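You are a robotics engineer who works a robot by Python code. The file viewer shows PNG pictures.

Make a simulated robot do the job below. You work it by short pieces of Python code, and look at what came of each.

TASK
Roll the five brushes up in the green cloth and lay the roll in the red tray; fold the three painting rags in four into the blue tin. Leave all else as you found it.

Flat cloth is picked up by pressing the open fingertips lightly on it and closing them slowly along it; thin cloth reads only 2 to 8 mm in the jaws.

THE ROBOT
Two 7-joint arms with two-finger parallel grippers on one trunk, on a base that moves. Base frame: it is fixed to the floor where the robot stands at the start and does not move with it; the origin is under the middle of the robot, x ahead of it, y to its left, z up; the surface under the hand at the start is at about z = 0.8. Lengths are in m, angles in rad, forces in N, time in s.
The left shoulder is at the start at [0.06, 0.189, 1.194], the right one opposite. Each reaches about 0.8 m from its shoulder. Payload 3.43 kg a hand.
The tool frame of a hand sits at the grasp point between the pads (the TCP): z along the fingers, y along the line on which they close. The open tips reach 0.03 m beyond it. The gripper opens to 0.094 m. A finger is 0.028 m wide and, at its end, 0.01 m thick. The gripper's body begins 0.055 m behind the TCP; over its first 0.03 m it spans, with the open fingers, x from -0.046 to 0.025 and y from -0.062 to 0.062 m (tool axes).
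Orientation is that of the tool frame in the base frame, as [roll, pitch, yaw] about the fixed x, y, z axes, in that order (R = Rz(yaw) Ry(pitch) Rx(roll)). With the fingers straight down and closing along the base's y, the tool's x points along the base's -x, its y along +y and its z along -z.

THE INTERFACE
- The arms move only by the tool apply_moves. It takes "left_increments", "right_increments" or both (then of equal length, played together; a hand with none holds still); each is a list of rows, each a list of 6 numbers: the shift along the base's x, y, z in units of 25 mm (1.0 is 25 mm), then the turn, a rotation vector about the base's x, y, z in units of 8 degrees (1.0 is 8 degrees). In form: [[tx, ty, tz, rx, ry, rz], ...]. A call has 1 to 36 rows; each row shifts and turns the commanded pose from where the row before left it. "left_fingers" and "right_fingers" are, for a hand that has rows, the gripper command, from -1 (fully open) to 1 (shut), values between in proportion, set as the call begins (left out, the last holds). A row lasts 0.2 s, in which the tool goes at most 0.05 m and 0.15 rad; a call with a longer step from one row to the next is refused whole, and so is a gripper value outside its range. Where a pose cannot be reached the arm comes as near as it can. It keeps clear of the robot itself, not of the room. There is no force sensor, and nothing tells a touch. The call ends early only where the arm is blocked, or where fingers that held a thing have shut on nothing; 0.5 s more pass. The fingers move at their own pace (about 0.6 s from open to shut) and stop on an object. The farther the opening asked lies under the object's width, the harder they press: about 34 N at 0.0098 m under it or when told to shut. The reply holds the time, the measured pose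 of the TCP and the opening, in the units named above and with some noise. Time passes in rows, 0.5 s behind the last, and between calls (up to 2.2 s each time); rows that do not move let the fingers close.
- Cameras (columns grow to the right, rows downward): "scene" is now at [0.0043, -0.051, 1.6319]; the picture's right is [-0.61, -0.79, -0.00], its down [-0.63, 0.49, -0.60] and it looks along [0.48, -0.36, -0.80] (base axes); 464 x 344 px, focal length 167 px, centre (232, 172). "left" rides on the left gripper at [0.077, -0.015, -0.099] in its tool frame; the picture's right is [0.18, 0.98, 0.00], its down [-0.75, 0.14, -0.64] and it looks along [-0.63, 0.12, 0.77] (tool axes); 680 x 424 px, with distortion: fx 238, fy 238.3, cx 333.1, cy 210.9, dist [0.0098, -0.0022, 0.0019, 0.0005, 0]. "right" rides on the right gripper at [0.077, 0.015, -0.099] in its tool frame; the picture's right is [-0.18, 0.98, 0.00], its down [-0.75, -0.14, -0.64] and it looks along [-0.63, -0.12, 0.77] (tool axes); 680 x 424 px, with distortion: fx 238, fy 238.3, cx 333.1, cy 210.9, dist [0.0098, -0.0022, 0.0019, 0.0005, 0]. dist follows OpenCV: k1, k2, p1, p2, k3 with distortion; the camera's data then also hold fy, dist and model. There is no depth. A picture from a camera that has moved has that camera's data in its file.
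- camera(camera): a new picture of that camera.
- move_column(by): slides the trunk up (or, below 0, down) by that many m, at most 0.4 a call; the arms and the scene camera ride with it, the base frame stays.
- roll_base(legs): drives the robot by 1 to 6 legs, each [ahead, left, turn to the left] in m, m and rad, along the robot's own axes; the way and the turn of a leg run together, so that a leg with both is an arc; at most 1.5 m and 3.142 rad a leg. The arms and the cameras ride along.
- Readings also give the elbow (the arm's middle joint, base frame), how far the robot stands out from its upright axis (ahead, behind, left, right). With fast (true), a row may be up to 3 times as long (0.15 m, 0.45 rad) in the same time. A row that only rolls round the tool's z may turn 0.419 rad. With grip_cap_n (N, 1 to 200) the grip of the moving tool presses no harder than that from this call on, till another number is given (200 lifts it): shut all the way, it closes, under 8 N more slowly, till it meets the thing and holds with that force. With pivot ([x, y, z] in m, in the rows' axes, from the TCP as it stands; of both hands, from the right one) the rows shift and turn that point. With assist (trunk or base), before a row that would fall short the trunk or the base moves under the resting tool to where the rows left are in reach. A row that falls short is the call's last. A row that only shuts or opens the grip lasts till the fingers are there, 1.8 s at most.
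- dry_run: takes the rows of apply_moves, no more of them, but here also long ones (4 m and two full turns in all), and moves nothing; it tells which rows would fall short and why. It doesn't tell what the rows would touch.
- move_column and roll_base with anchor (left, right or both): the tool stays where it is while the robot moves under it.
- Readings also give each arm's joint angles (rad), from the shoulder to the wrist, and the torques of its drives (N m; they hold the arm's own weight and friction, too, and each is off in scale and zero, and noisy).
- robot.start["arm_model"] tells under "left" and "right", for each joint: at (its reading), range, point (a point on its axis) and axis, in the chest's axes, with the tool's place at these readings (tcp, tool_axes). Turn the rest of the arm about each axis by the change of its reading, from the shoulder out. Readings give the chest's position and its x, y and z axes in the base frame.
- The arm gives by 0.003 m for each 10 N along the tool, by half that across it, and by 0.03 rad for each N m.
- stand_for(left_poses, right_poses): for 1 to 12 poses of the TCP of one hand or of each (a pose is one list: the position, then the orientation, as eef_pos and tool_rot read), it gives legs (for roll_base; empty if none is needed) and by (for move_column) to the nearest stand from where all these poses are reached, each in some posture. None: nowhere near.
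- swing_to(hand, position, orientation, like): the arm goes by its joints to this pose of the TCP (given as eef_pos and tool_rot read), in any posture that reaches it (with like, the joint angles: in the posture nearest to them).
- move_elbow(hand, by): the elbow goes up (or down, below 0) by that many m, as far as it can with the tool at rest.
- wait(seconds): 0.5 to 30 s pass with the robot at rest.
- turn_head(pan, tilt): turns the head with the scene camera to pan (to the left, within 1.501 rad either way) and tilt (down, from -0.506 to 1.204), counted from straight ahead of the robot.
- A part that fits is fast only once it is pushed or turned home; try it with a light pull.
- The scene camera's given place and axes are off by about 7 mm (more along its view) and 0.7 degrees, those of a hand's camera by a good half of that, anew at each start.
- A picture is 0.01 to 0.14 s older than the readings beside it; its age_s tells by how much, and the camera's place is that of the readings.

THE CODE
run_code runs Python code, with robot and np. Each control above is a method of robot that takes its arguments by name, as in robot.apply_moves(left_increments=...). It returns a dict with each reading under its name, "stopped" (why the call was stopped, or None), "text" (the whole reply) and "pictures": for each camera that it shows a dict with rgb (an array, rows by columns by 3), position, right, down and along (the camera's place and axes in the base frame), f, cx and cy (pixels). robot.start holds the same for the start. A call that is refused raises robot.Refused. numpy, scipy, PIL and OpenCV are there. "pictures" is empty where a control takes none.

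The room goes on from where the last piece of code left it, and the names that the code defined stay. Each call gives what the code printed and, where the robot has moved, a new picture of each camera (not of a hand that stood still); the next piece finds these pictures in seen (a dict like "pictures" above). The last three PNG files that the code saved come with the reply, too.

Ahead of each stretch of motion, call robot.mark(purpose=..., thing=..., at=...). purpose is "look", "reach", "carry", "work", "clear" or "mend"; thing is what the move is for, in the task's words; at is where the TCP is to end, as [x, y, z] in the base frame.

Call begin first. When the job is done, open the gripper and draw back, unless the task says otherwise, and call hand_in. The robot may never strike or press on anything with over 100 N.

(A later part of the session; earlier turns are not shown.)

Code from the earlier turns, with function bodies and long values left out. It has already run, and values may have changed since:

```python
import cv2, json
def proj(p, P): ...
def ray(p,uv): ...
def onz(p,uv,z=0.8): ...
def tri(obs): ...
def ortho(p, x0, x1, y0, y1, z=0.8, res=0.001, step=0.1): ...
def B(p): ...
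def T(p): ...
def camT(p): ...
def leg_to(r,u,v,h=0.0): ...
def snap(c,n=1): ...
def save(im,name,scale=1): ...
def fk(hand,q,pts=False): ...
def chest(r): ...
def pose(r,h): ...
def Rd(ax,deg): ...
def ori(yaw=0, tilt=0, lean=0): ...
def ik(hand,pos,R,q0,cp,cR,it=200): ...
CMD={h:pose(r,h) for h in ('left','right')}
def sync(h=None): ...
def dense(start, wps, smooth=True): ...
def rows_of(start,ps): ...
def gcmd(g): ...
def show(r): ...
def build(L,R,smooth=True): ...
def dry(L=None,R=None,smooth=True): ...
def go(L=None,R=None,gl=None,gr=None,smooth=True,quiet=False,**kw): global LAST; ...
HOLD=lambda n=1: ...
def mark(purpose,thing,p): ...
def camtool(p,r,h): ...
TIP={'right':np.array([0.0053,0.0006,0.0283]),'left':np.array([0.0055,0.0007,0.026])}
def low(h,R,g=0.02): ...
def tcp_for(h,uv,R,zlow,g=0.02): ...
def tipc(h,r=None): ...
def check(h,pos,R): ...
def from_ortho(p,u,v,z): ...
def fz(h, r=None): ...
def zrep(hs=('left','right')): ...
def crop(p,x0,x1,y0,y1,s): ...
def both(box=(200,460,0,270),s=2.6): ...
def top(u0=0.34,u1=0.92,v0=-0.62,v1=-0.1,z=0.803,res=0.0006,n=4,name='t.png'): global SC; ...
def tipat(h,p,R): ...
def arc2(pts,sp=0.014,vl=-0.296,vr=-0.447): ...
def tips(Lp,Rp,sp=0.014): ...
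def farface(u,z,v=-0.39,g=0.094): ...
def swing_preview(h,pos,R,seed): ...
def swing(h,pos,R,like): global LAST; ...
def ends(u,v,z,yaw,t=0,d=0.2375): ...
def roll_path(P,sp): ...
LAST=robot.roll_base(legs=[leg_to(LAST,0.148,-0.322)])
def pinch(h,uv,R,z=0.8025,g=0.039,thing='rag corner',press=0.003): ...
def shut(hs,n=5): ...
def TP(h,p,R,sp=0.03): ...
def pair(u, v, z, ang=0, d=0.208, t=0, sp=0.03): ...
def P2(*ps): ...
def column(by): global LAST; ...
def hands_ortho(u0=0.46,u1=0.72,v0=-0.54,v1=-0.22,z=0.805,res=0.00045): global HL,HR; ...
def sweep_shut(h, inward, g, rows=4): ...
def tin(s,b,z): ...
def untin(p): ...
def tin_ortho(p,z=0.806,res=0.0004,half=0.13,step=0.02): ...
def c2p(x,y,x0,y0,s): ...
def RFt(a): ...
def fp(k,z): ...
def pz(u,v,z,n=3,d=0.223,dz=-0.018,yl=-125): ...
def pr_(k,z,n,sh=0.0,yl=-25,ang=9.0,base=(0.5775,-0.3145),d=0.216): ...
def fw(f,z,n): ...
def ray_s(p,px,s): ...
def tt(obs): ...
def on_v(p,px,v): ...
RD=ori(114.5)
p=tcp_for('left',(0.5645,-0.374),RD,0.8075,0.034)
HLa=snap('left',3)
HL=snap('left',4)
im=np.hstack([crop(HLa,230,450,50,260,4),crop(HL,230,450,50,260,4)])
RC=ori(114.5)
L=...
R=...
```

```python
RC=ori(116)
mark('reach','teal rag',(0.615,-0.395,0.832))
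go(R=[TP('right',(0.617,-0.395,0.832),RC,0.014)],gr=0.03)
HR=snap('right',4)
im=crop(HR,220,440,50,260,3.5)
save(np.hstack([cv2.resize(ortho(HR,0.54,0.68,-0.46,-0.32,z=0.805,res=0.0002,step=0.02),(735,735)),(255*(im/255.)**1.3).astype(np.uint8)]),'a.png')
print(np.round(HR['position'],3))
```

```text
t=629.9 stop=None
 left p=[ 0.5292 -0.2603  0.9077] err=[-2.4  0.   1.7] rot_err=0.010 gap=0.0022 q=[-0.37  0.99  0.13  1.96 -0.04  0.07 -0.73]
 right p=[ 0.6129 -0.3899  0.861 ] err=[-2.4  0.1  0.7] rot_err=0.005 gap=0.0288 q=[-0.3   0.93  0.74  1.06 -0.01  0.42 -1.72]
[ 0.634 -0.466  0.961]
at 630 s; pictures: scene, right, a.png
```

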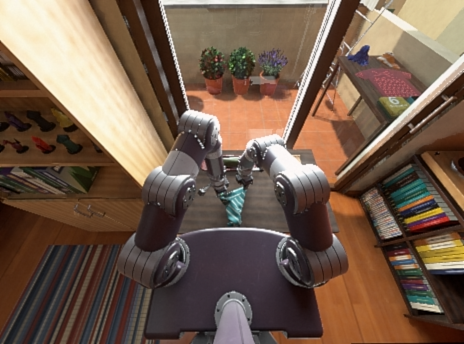

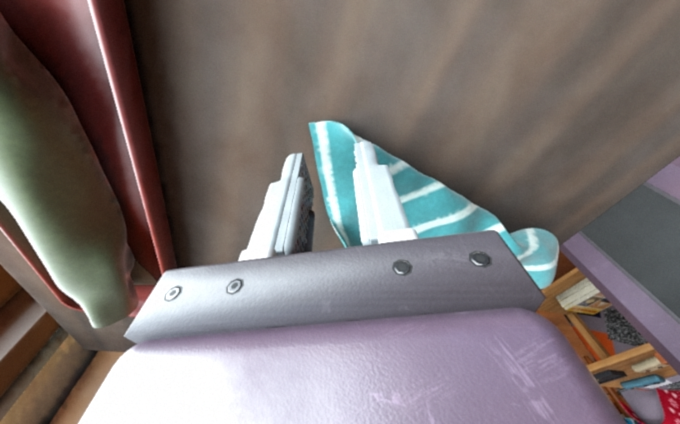

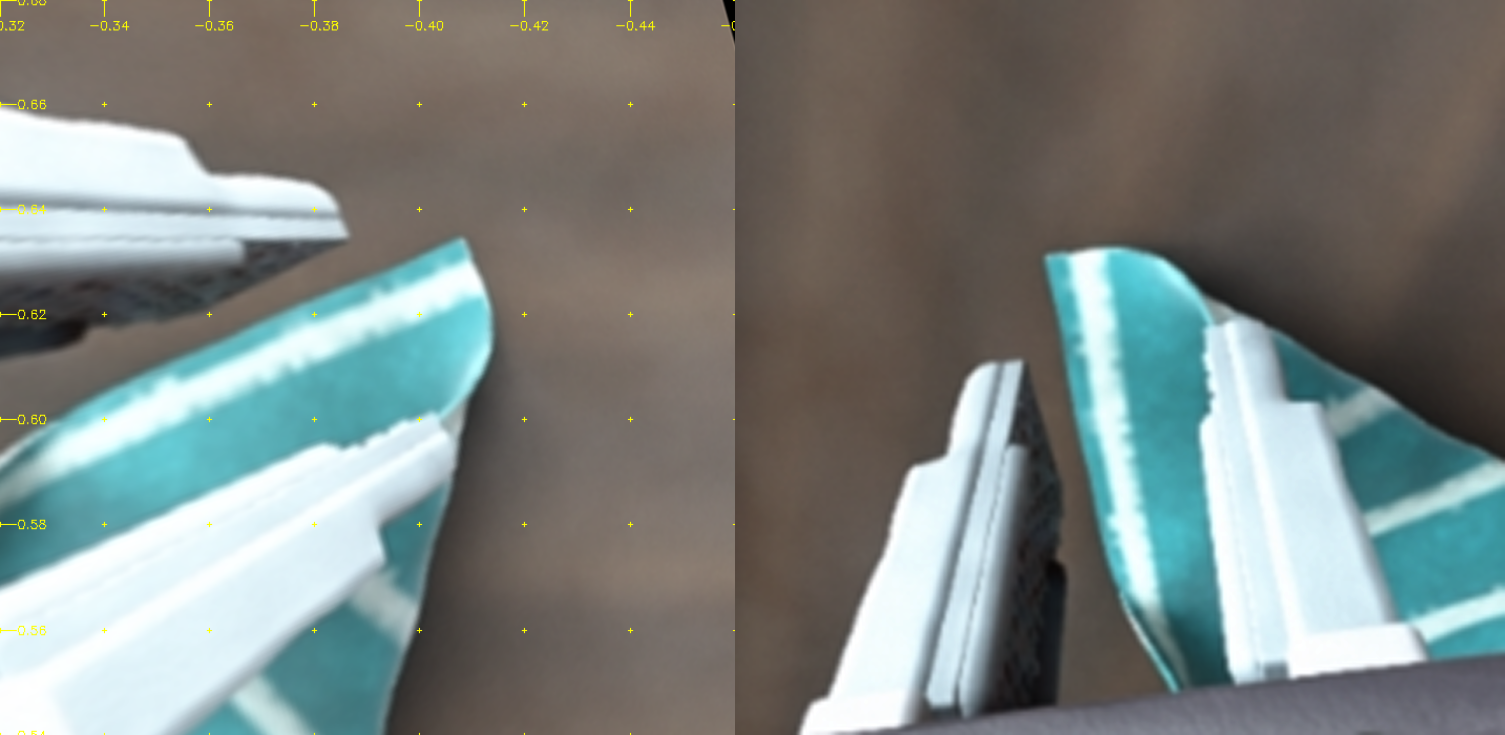

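```python
t_=np.array([-0.436,0.90]); n_=np.array([0.90,0.436])
q=np.array([0.617,-0.395])+0.005*t_+0.001*n_
p=tcp_for('right',q,RC,0.8012,0.03)
mark('reach','teal rag',p)
go(R=[(p+[0,0,0.008],RC,0.01),(p,RC,0.004)],quiet=True); zrep(['right'])
go(L=[TP('left',(0.53,-0.258,0.905),ori(-66),3)])
HR=snap('right',4)
im=crop(HR,220,440,50,260,5)
save((255*(im/255.)**1.3).astype(np.uint8),'a.png')
```

```text
right low cmd 0.8012 meas 0.8058 (array([-0.42, -0.29, -0.14]), array([-10.28,  -6.06,  -1.81]))
t=632.4 stop=None
 left p=[ 0.529  -0.2633  0.9317] err=[-2.5  0.   0.7] rot_err=0.008 gap=0.0022 q=[-0.38  0.92  0.11  2.   -0.03  0.11 -0.74]
 right p=[ 0.6118 -0.3846  0.8341] err=[-2.1  0.4  4.6] rot_err=0.009 gap=0.0292 q=[-0.31  1.03  0.72  0.98 -0.01  0.41 -1.7 ]
at 632 s; pictures: scene, right, left, a.png
```

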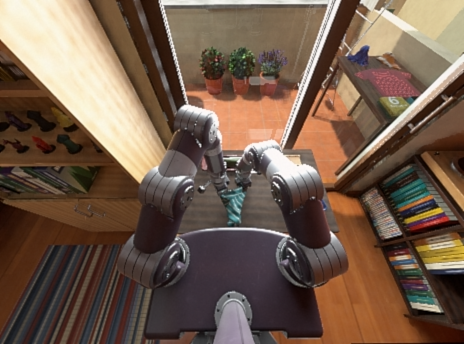

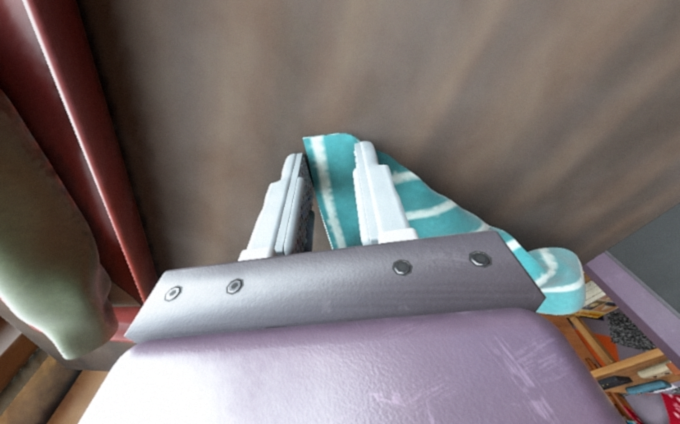

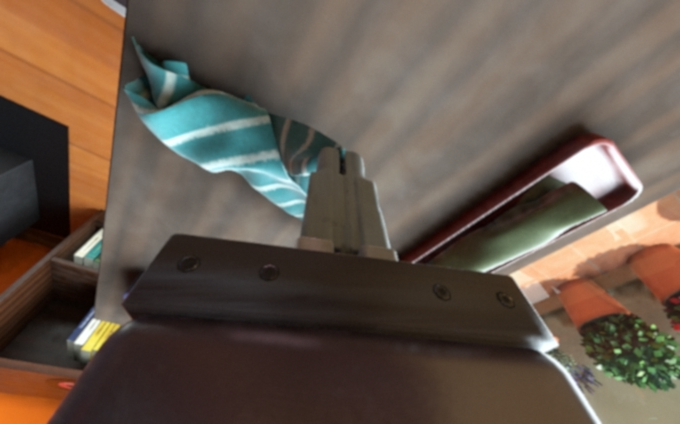

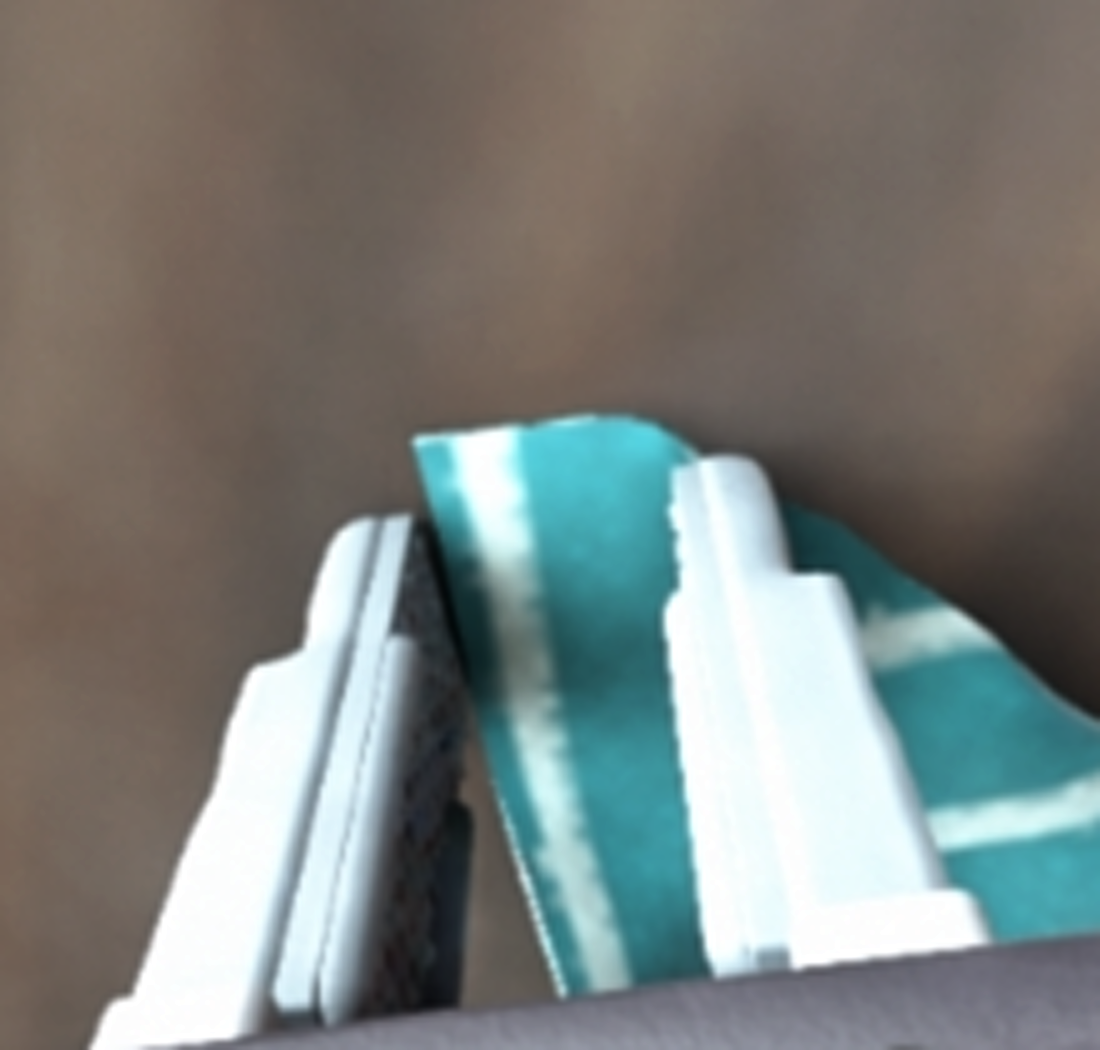

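```python
from scipy.spatial.transform import Rotation as Rot
ax=np.r_[t_,0]
Rt=Rot.from_rotvec(ax*np.radians(4)).as_matrix()
print(Rt@np.r_[n_,0])
p0,R0_=CMD['right']
piv=p0+R0_@TIP['right']-np.r_[n_,0]*0.018
RC2=Rt@R0_; p1=piv+Rt@(p0-piv)+[0,0,0.0005]
go(R=[(p1,RC2,2)],L=[TP('left',(0.53,-0.258,0.917),ori(-66),2)],quiet=True); zrep(['right'])
HRa=snap('right',3)
go(R=[(p1-np.r_[n_,0]*0.006,RC2,4)]+HOLD(2),gr=0.0,grip_cap_n=7.5,smooth=False,quiet=True)
go(R=HOLD(1),gr=0.0,grip_cap_n=25)
HR=snap('right',3)
im=np.hstack([crop(HRa,220,440,50,260,4),crop(HR,220,440,50,260,4)])
save((255*(im/255.)**1.3).astype(np.uint8),'a.png')
```

```text
[ 0.89780743  0.43493782 -0.06976316]
right low cmd 0.7992 meas 0.8051 (array([-0.43, -0.29, -0.14]), array([-9.58, -6.01, -2.06]))
t=635.7 stop=None
 left p=[ 0.5291 -0.2628  0.9438] err=[-2.5  0.5  0.8] rot_err=0.009 gap=0.0022 q=[-0.38  0.88  0.11  2.02 -0.02  0.13 -0.74]
 right p=[ 0.6094 -0.3857  0.8336] err=[-0.9  1.1  5. ] rot_err=0.004 gap=0.0000 q=[-0.31  1.07  0.68  0.96 -0.02  0.5  -1.7 ]
at 636 s; pictures: scene, right, left, a.png
```

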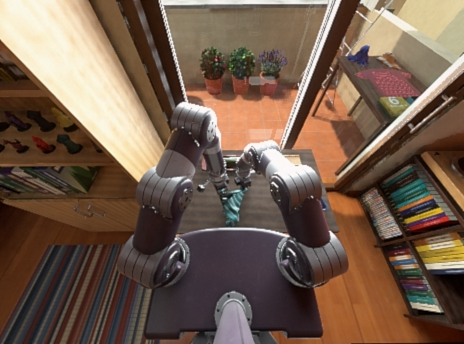

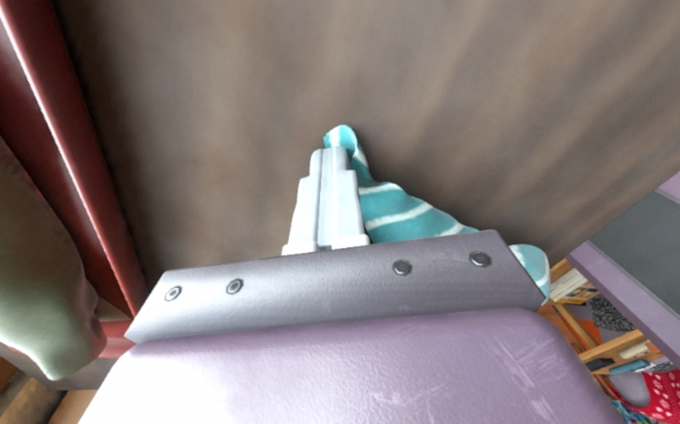

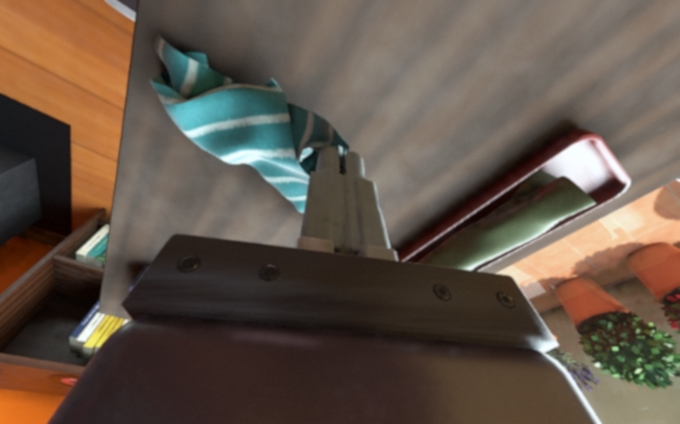

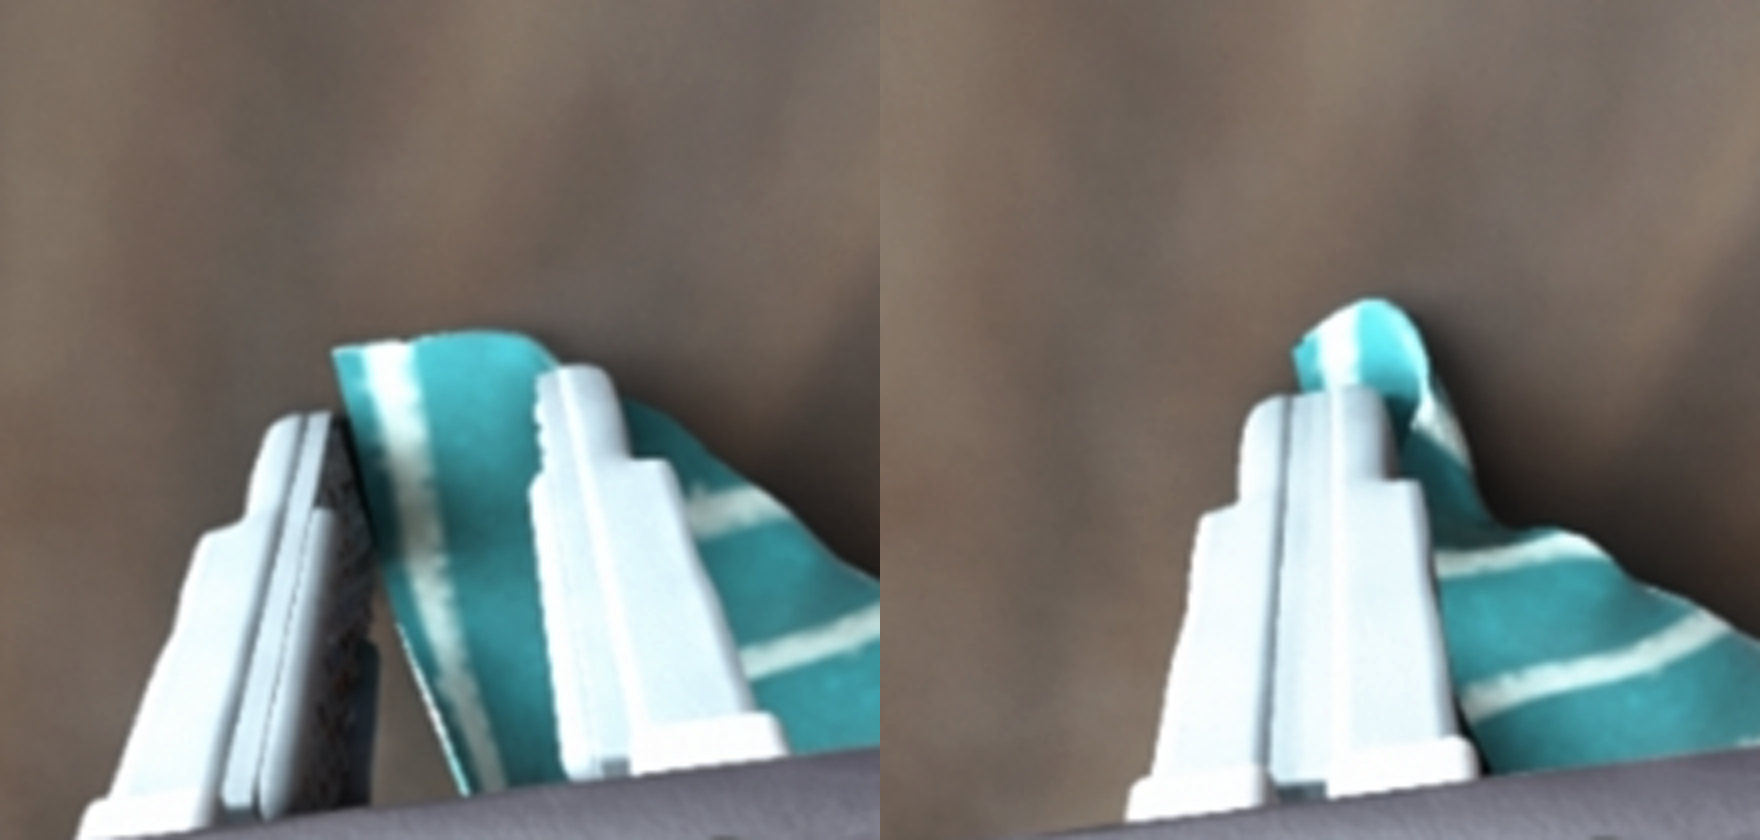

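```python
mark('mend','teal rag',(0.61,-0.385,0.825))
go(R=[TP('right',(0.611,-0.388,0.826),RC,3)],quiet=True)
go(R=[TP('right',(0.607,-0.38,0.83),RC,2)],gr=0.044,grip_cap_n=200)
HR=snap('right',4)
im=crop(HR,220,440,50,260,3.5)
save(np.hstack([cv2.resize(ortho(HR,0.54,0.68,-0.46,-0.32,z=0.805,res=0.0002,step=0.02),(735,735)),(255*(im/255.)**1.3).astype(np.uint8)]),'a.png')
SC=snap('scene',8); save(crop(SC,205,270,165,235,13),'t.png')
```

```text
t=637.9 stop=None
 left p=[ 0.5294 -0.2627  0.944 ] err=[-2.2  0.6  1. ] rot_err=0.010 gap=0.0022 q=[-0.38  0.88  0.11  2.02 -0.02  0.13 -0.74]
 right p=[ 0.6031 -0.3753  0.8592] err=[-2.1 -0.4  0.9] rot_err=0.005 gap=0.0436 q=[-0.34  0.92  0.75  1.07 -0.01  0.4  -1.67]
at 638 s; pictures: scene, right, a.png, t.png
```

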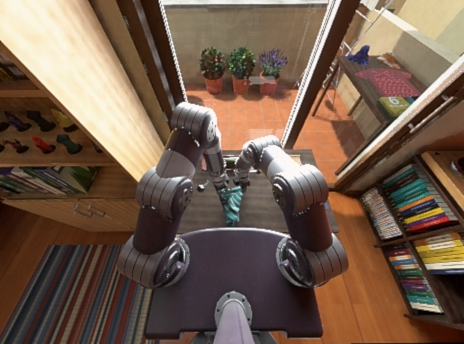

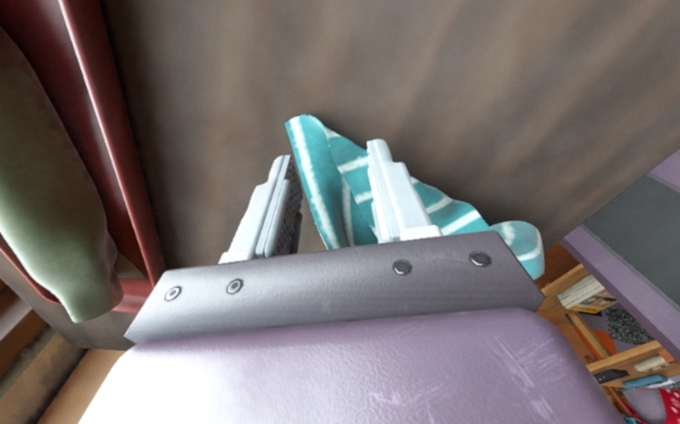

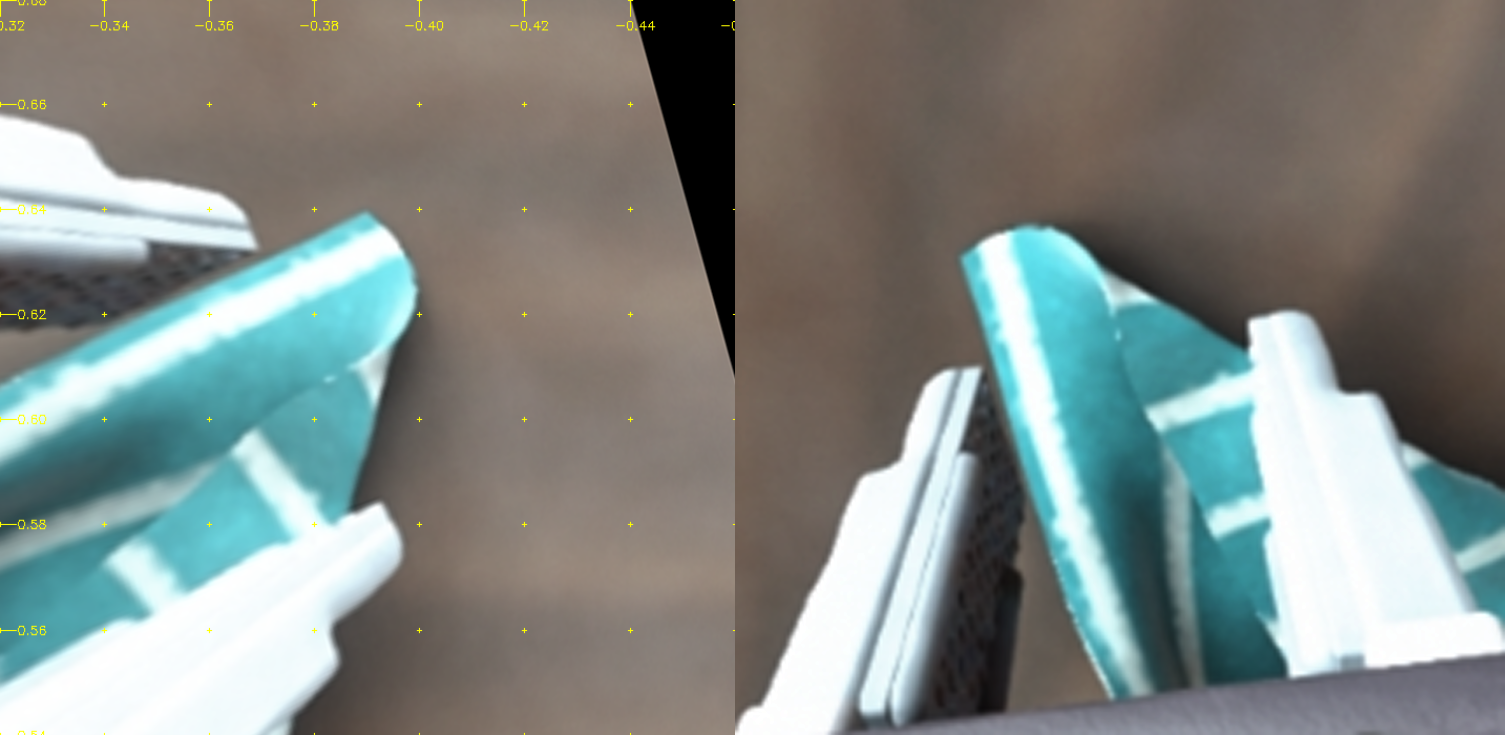

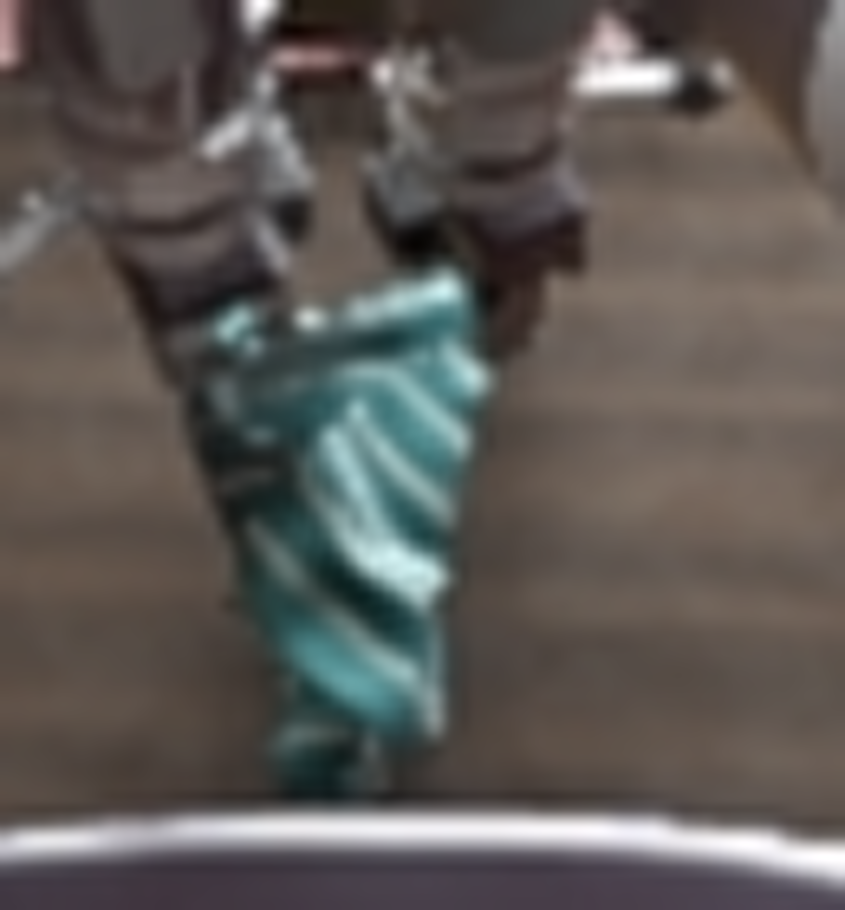

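```python
HR0=HR
q=np.array([0.607,-0.38])+0.019*n_+0.001*t_
mark('mend','teal rag',(q[0],q[1],0.828))
go(R=[TP('right',(q[0],q[1],0.828),RC,3)],gr=0.03)
HR=snap('right',6)
im=np.hstack([crop(HR0,260,380,95,255,6),crop(HR,260,380,95,255,6)])
save((255*(im/255.)**1.3).astype(np.uint8),'a.png')
```

```text
t=639.5 stop=None
 left p=[ 0.5293 -0.2625  0.944 ] err=[-2.3  0.8  1. ] rot_err=0.010 gap=0.0022 q=[-0.38  0.88  0.11  2.02 -0.02  0.13 -0.74]
 right p=[ 0.6202 -0.3668  0.8574] err=[-1.7 -1.   1.1] rot_err=0.008 gap=0.0295 q=[-0.35  0.98  0.7   1.01 -0.02  0.45 -1.66]
at 640 s; pictures: scene, right, a.png
```

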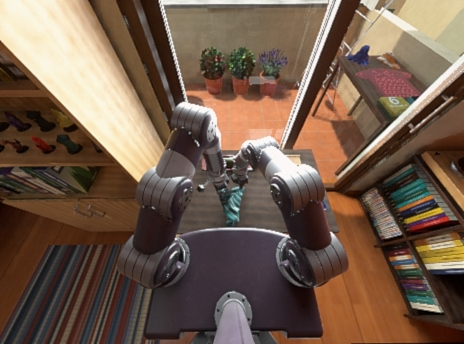

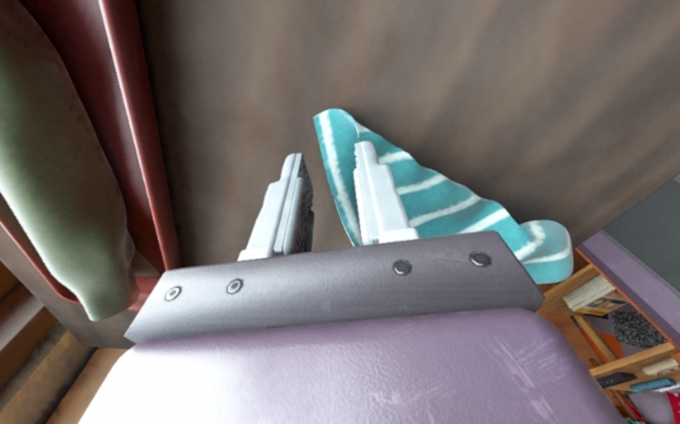

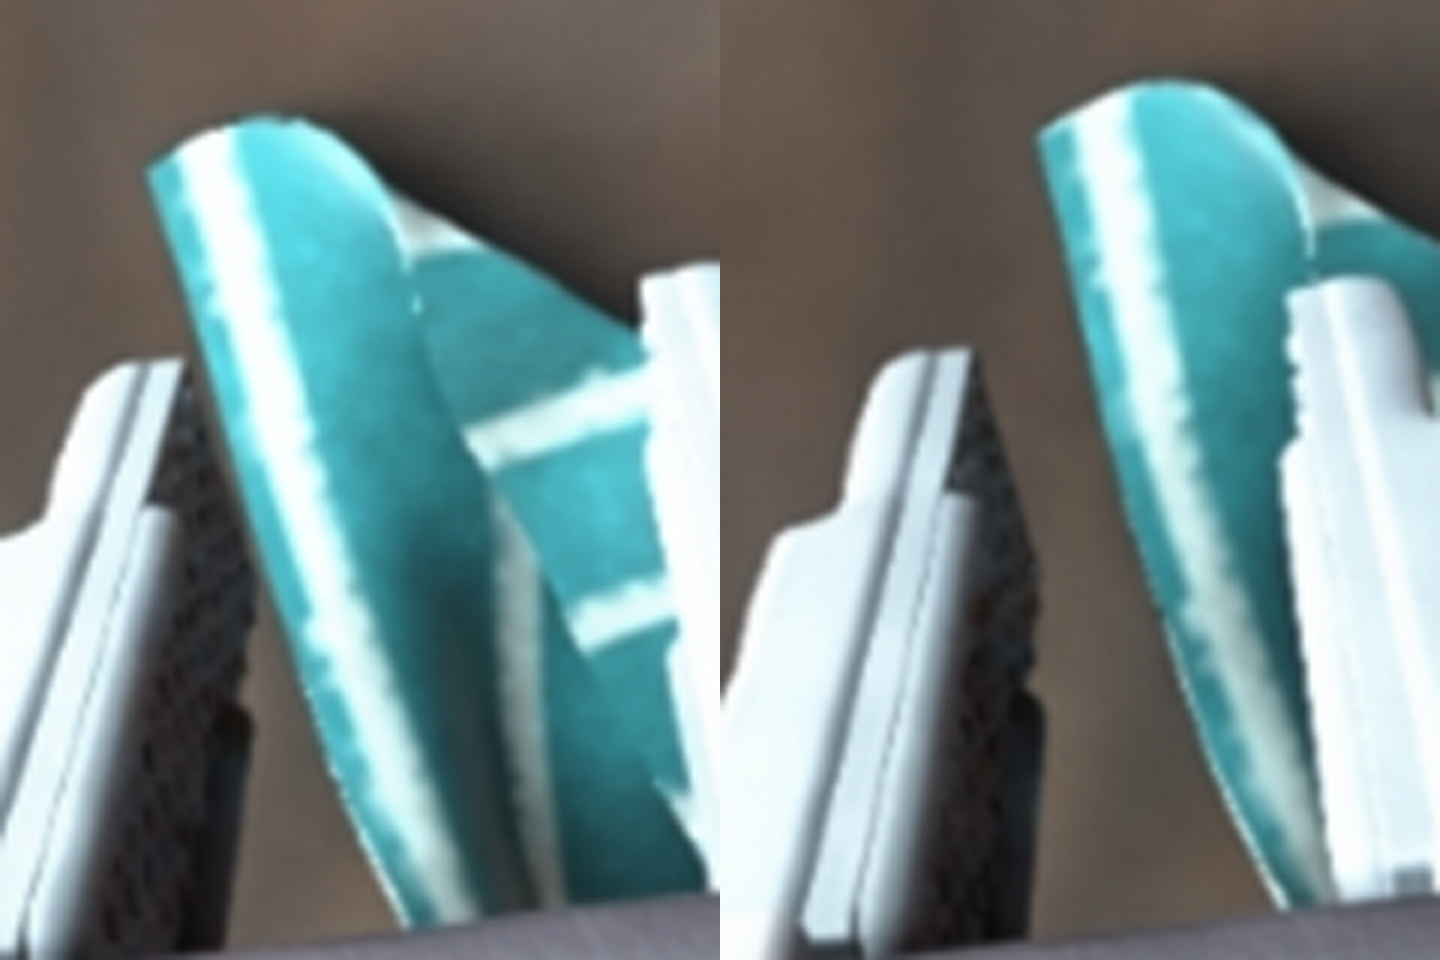

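```python
print(tri([(HR0,c2p(146,172,260,95,6)),(HR,c2p(1035-720,138,260,95,6))]))
print(tri([(HR0,c2p(408,255,260,95,6)),(HR,c2p(1312-720,222,260,95,6))]))
print(tipc('right'))
```

```text
(array([ 0.6405517 , -0.38754129,  0.7987887 ]), [array([-0.2, -0.7]), array([0.2, 0.7])])
(array([ 0.61116762, -0.39148963,  0.81226899]), [array([-0.1, -0.7]), array([0.1, 0.7])])
[ 0.62215068 -0.37193825  0.82913582]
at 640 s; pictures: none, as the robot has not moved
```

```python
RC4=Rt@RC
p=tcp_for('right',(0.6224,-0.374),RC4,0.8022,0.002)
mark('mend','teal rag',p)
go(R=[(p+[0,0,0.018],RC4,3)],L=[TP('left',(0.53,-0.258,0.90),ori(-66),3)],gr=0.002,quiet=True)
HRa=snap('right',3)
go(R=[(p+[0,0,0.006],RC4,2),(p,RC4,2)]); zrep(['right'])
HR=snap('right',3)
im=np.hstack([crop(HRa,240,420,70,255,4.5),crop(HR,240,420,70,255,4.5)])
save((255*(im/255.)**1.3).astype(np.uint8),'a.png')
```

```text
t=641.6 stop=None
 left p=[ 0.5286 -0.2632  0.9272] err=[-3.   0.1  1.2] rot_err=0.010 gap=0.0022 q=[-0.38  0.93  0.12  1.99 -0.03  0.1  -0.73]
 right p=[ 0.6209 -0.3685  0.8343] err=[-1.5 -0.4  3.3] rot_err=0.006 gap=0.0007 q=[-0.35  1.12  0.63  0.91 -0.02  0.55 -1.67]
right low cmd 0.8016 meas 0.8049 (array([-0.44, -0.29, -0.14]), array([-12.03,  -7.21,  -2.58]))
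at 642 s; pictures: scene, right, left, a.png
```

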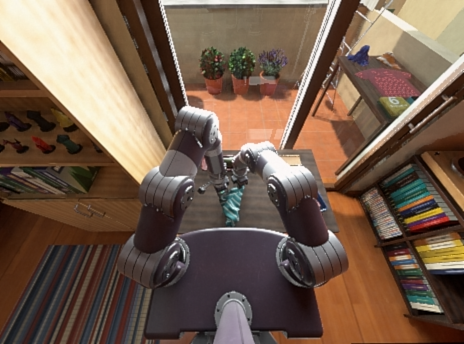

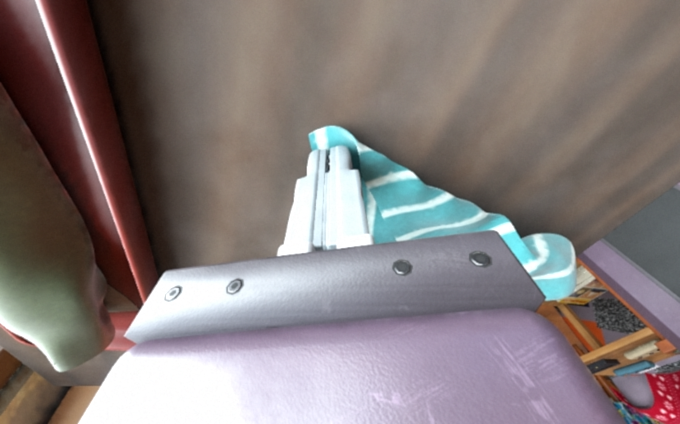

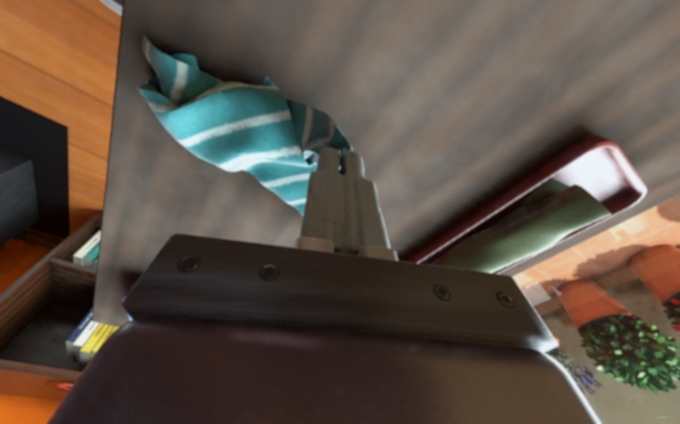

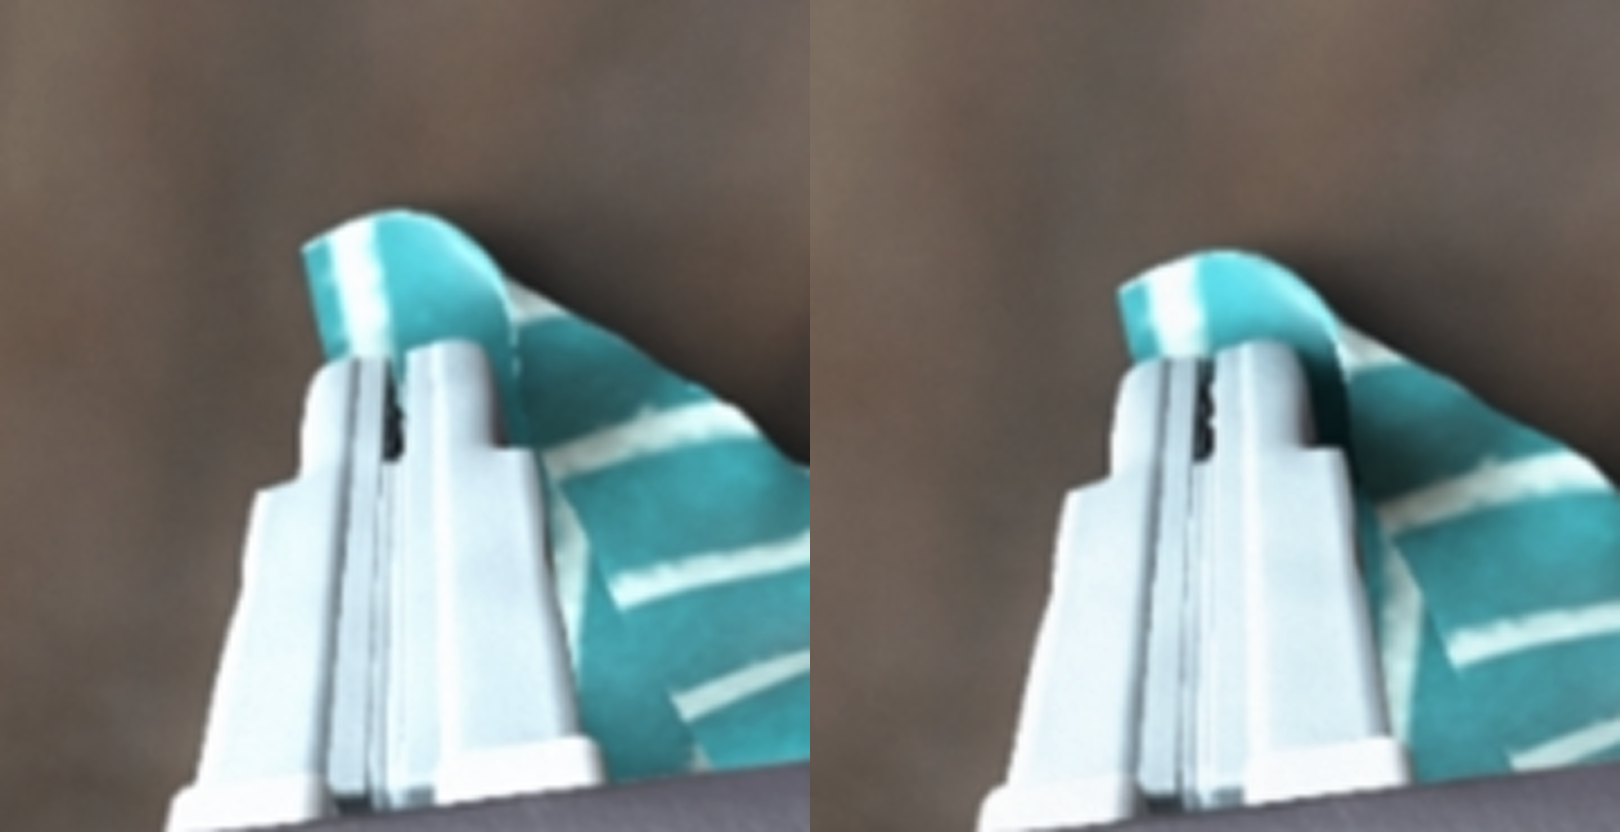

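```python
go(R=HOLD(1),gr=0.022,quiet=True)
HRa=snap('right',2)
go(R=HOLD(1),gr=0.048); zrep(['right'])
HR=snap('right',3)
im=np.hstack([crop(HRa,240,440,70,255,4.2),crop(HR,240,440,70,255,4.2)])
save((255*(im/255.)**1.3).astype(np.uint8),'a.png')
```

```text
t=643.0 stop=None
 left p=[ 0.5287 -0.2633  0.927 ] err=[-2.9  0.   1. ] rot_err=0.010 gap=0.0022 q=[-0.38  0.93  0.12  1.99 -0.03  0.1  -0.74]
 right p=[ 0.6209 -0.3685  0.8358] err=[-1.5 -0.4  4.8] rot_err=0.010 gap=0.0472 q=[-0.34  1.11  0.63  0.91 -0.01  0.54 -1.68]
right low cmd 0.8016 meas 0.8065 (array([-0.44, -0.3 , -0.14]), array([-12.24,  -6.29,  -1.95]))
at 643 s; pictures: scene, right, a.png
```

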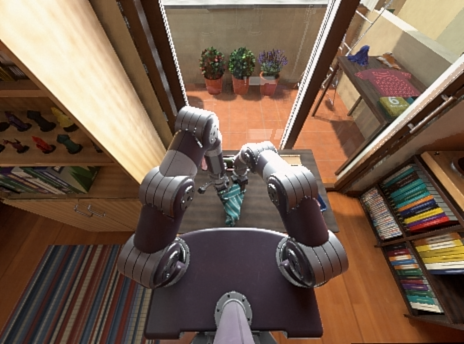

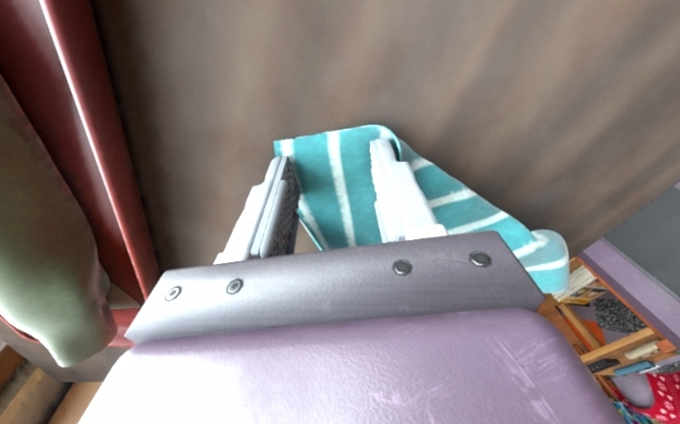

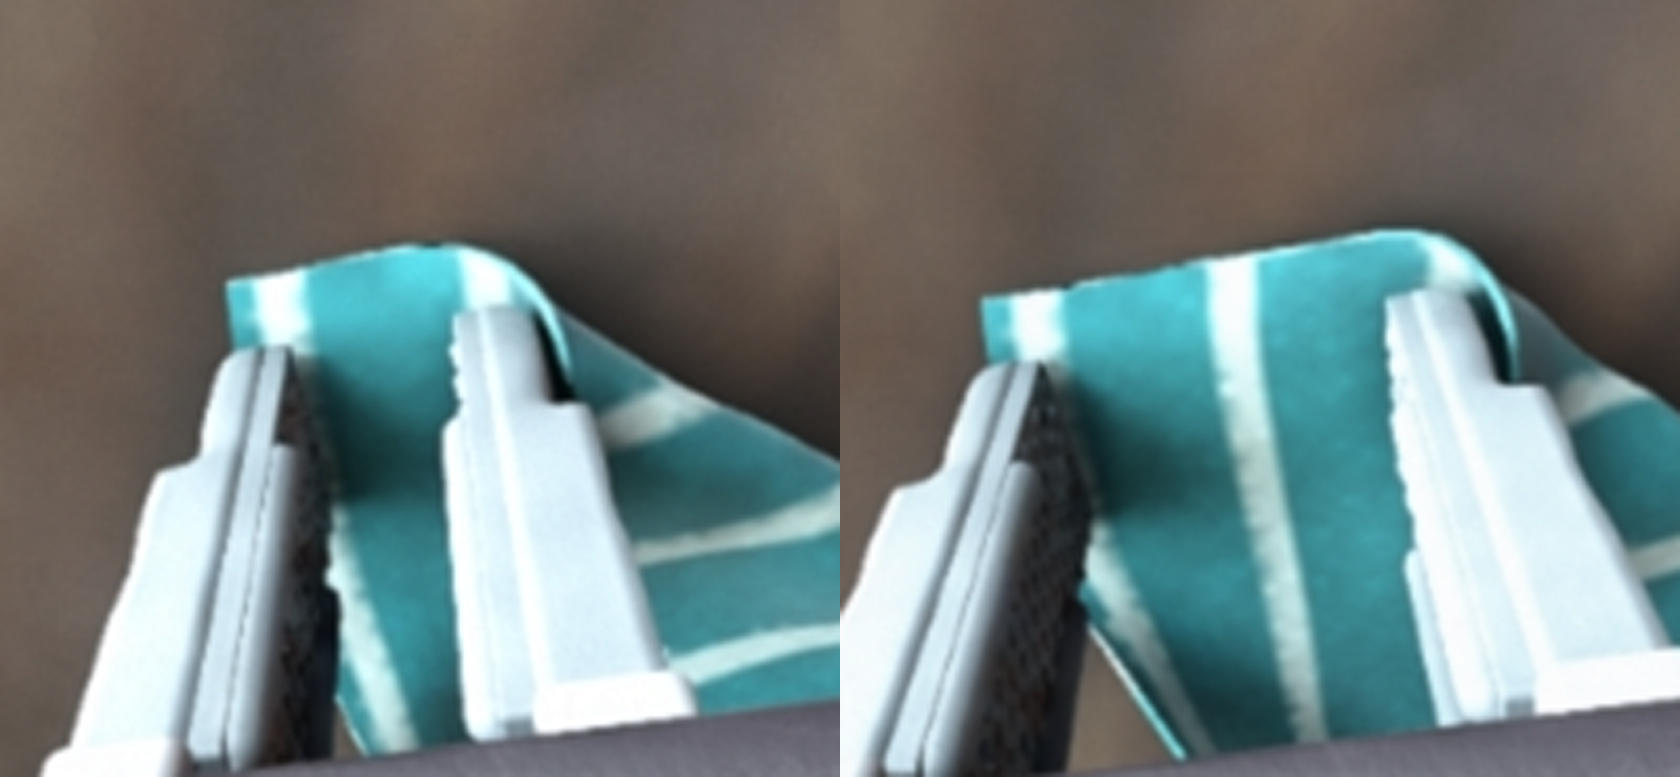

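```python
tc=CMD['right'][0]+CMD['right'][1]@TIP['right']
p=tcp_for('right',tc[:2],RC,0.8012,0.047)
mark('reach','teal rag',p)
go(R=[(p,RC,2)],quiet=True); zrep(['right'])
shut(['right'],6)
HR=snap('right',3)
im=crop(HR,240,440,70,255,4.2)
save((255*(im/255.)**1.3).astype(np.uint8),'a.png')
```

```text
right low cmd 0.8012 meas 0.8054 (array([-0.44, -0.3 , -0.15]), array([-10.73,  -6.05,  -1.86]))
t=648.4 stop=None
 left p=[ 0.5288 -0.2628  0.9271] err=[-2.8  0.5  1.1] rot_err=0.009 gap=0.0022 q=[-0.38  0.93  0.12  1.99 -0.03  0.1  -0.74]
 right p=[ 0.6195 -0.3693  0.8339] err=[-1.1 -0.4  4.4] rot_err=0.010 gap=0.0025 q=[-0.34  1.06  0.69  0.96 -0.01  0.42 -1.68]
at 649 s; pictures: scene, right, a.png
```

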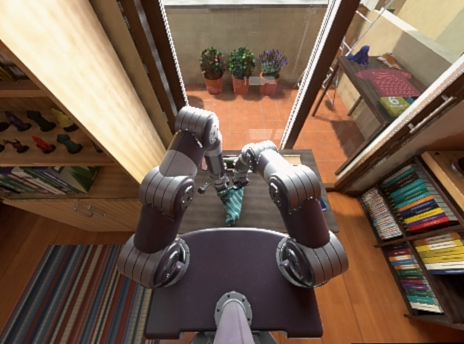

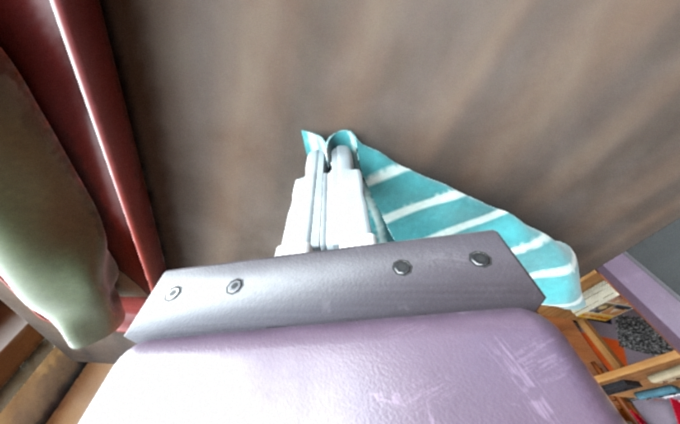

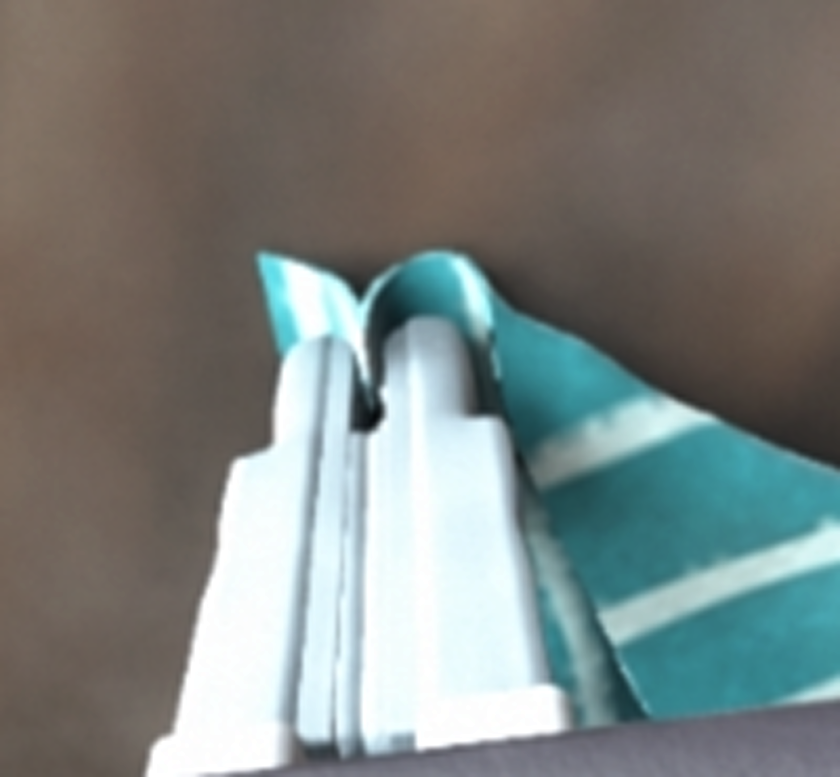

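```python
def pr(u,v,z,d,ang=0,dz=0.0,du=0.0,t=0,sp=0.03,yl=0,yr=0):
    a=np.array([-np.sin(np.radians(ang)),np.cos(np.radians(ang))])*d/2
    return TP('left',(u+a[0]+du/2,v+a[1],z+dz/2),ori(-90+ang+yl,t),sp),TP('right',(u-a[0]-du/2,v-a[1],z-dz/2),ori(90+ang+yr,t),sp)
mark('work','teal rag',(0.64,-0.33,1.07))
go(**P2(pr(0.578,-0.315,0.90,0.15,ang=30,dz=0.06,sp=4),pr(0.59,-0.325,0.97,0.18,ang=15,dz=0.03,sp=5),pr(0.64,-0.33,1.07,0.195,ang=0,dz=0.02,sp=7)),grip_cap_n=25)
both((120,560,0,280),2.0)
SC=snap('scene',6); save(crop(SC,180,290,130,230,9),'t.png')
```

```text
t=652.6 stop=None
 left p=[ 0.6375 -0.2381  1.1076] err=[-1.8 -0.1  1.6] rot_err=0.007 gap=0.0022 q=[-0.23  0.72 -0.11  1.75 -0.    0.77 -1.32]
 right p=[ 0.6389 -0.4228  1.0892] err=[-1.7 -0.6  0.9] rot_err=0.005 gap=0.0029 q=[-0.21  0.42  0.59  1.32  0.    0.81 -1.36]
at 656 s; pictures: scene, right, left, a.png, t.png
```

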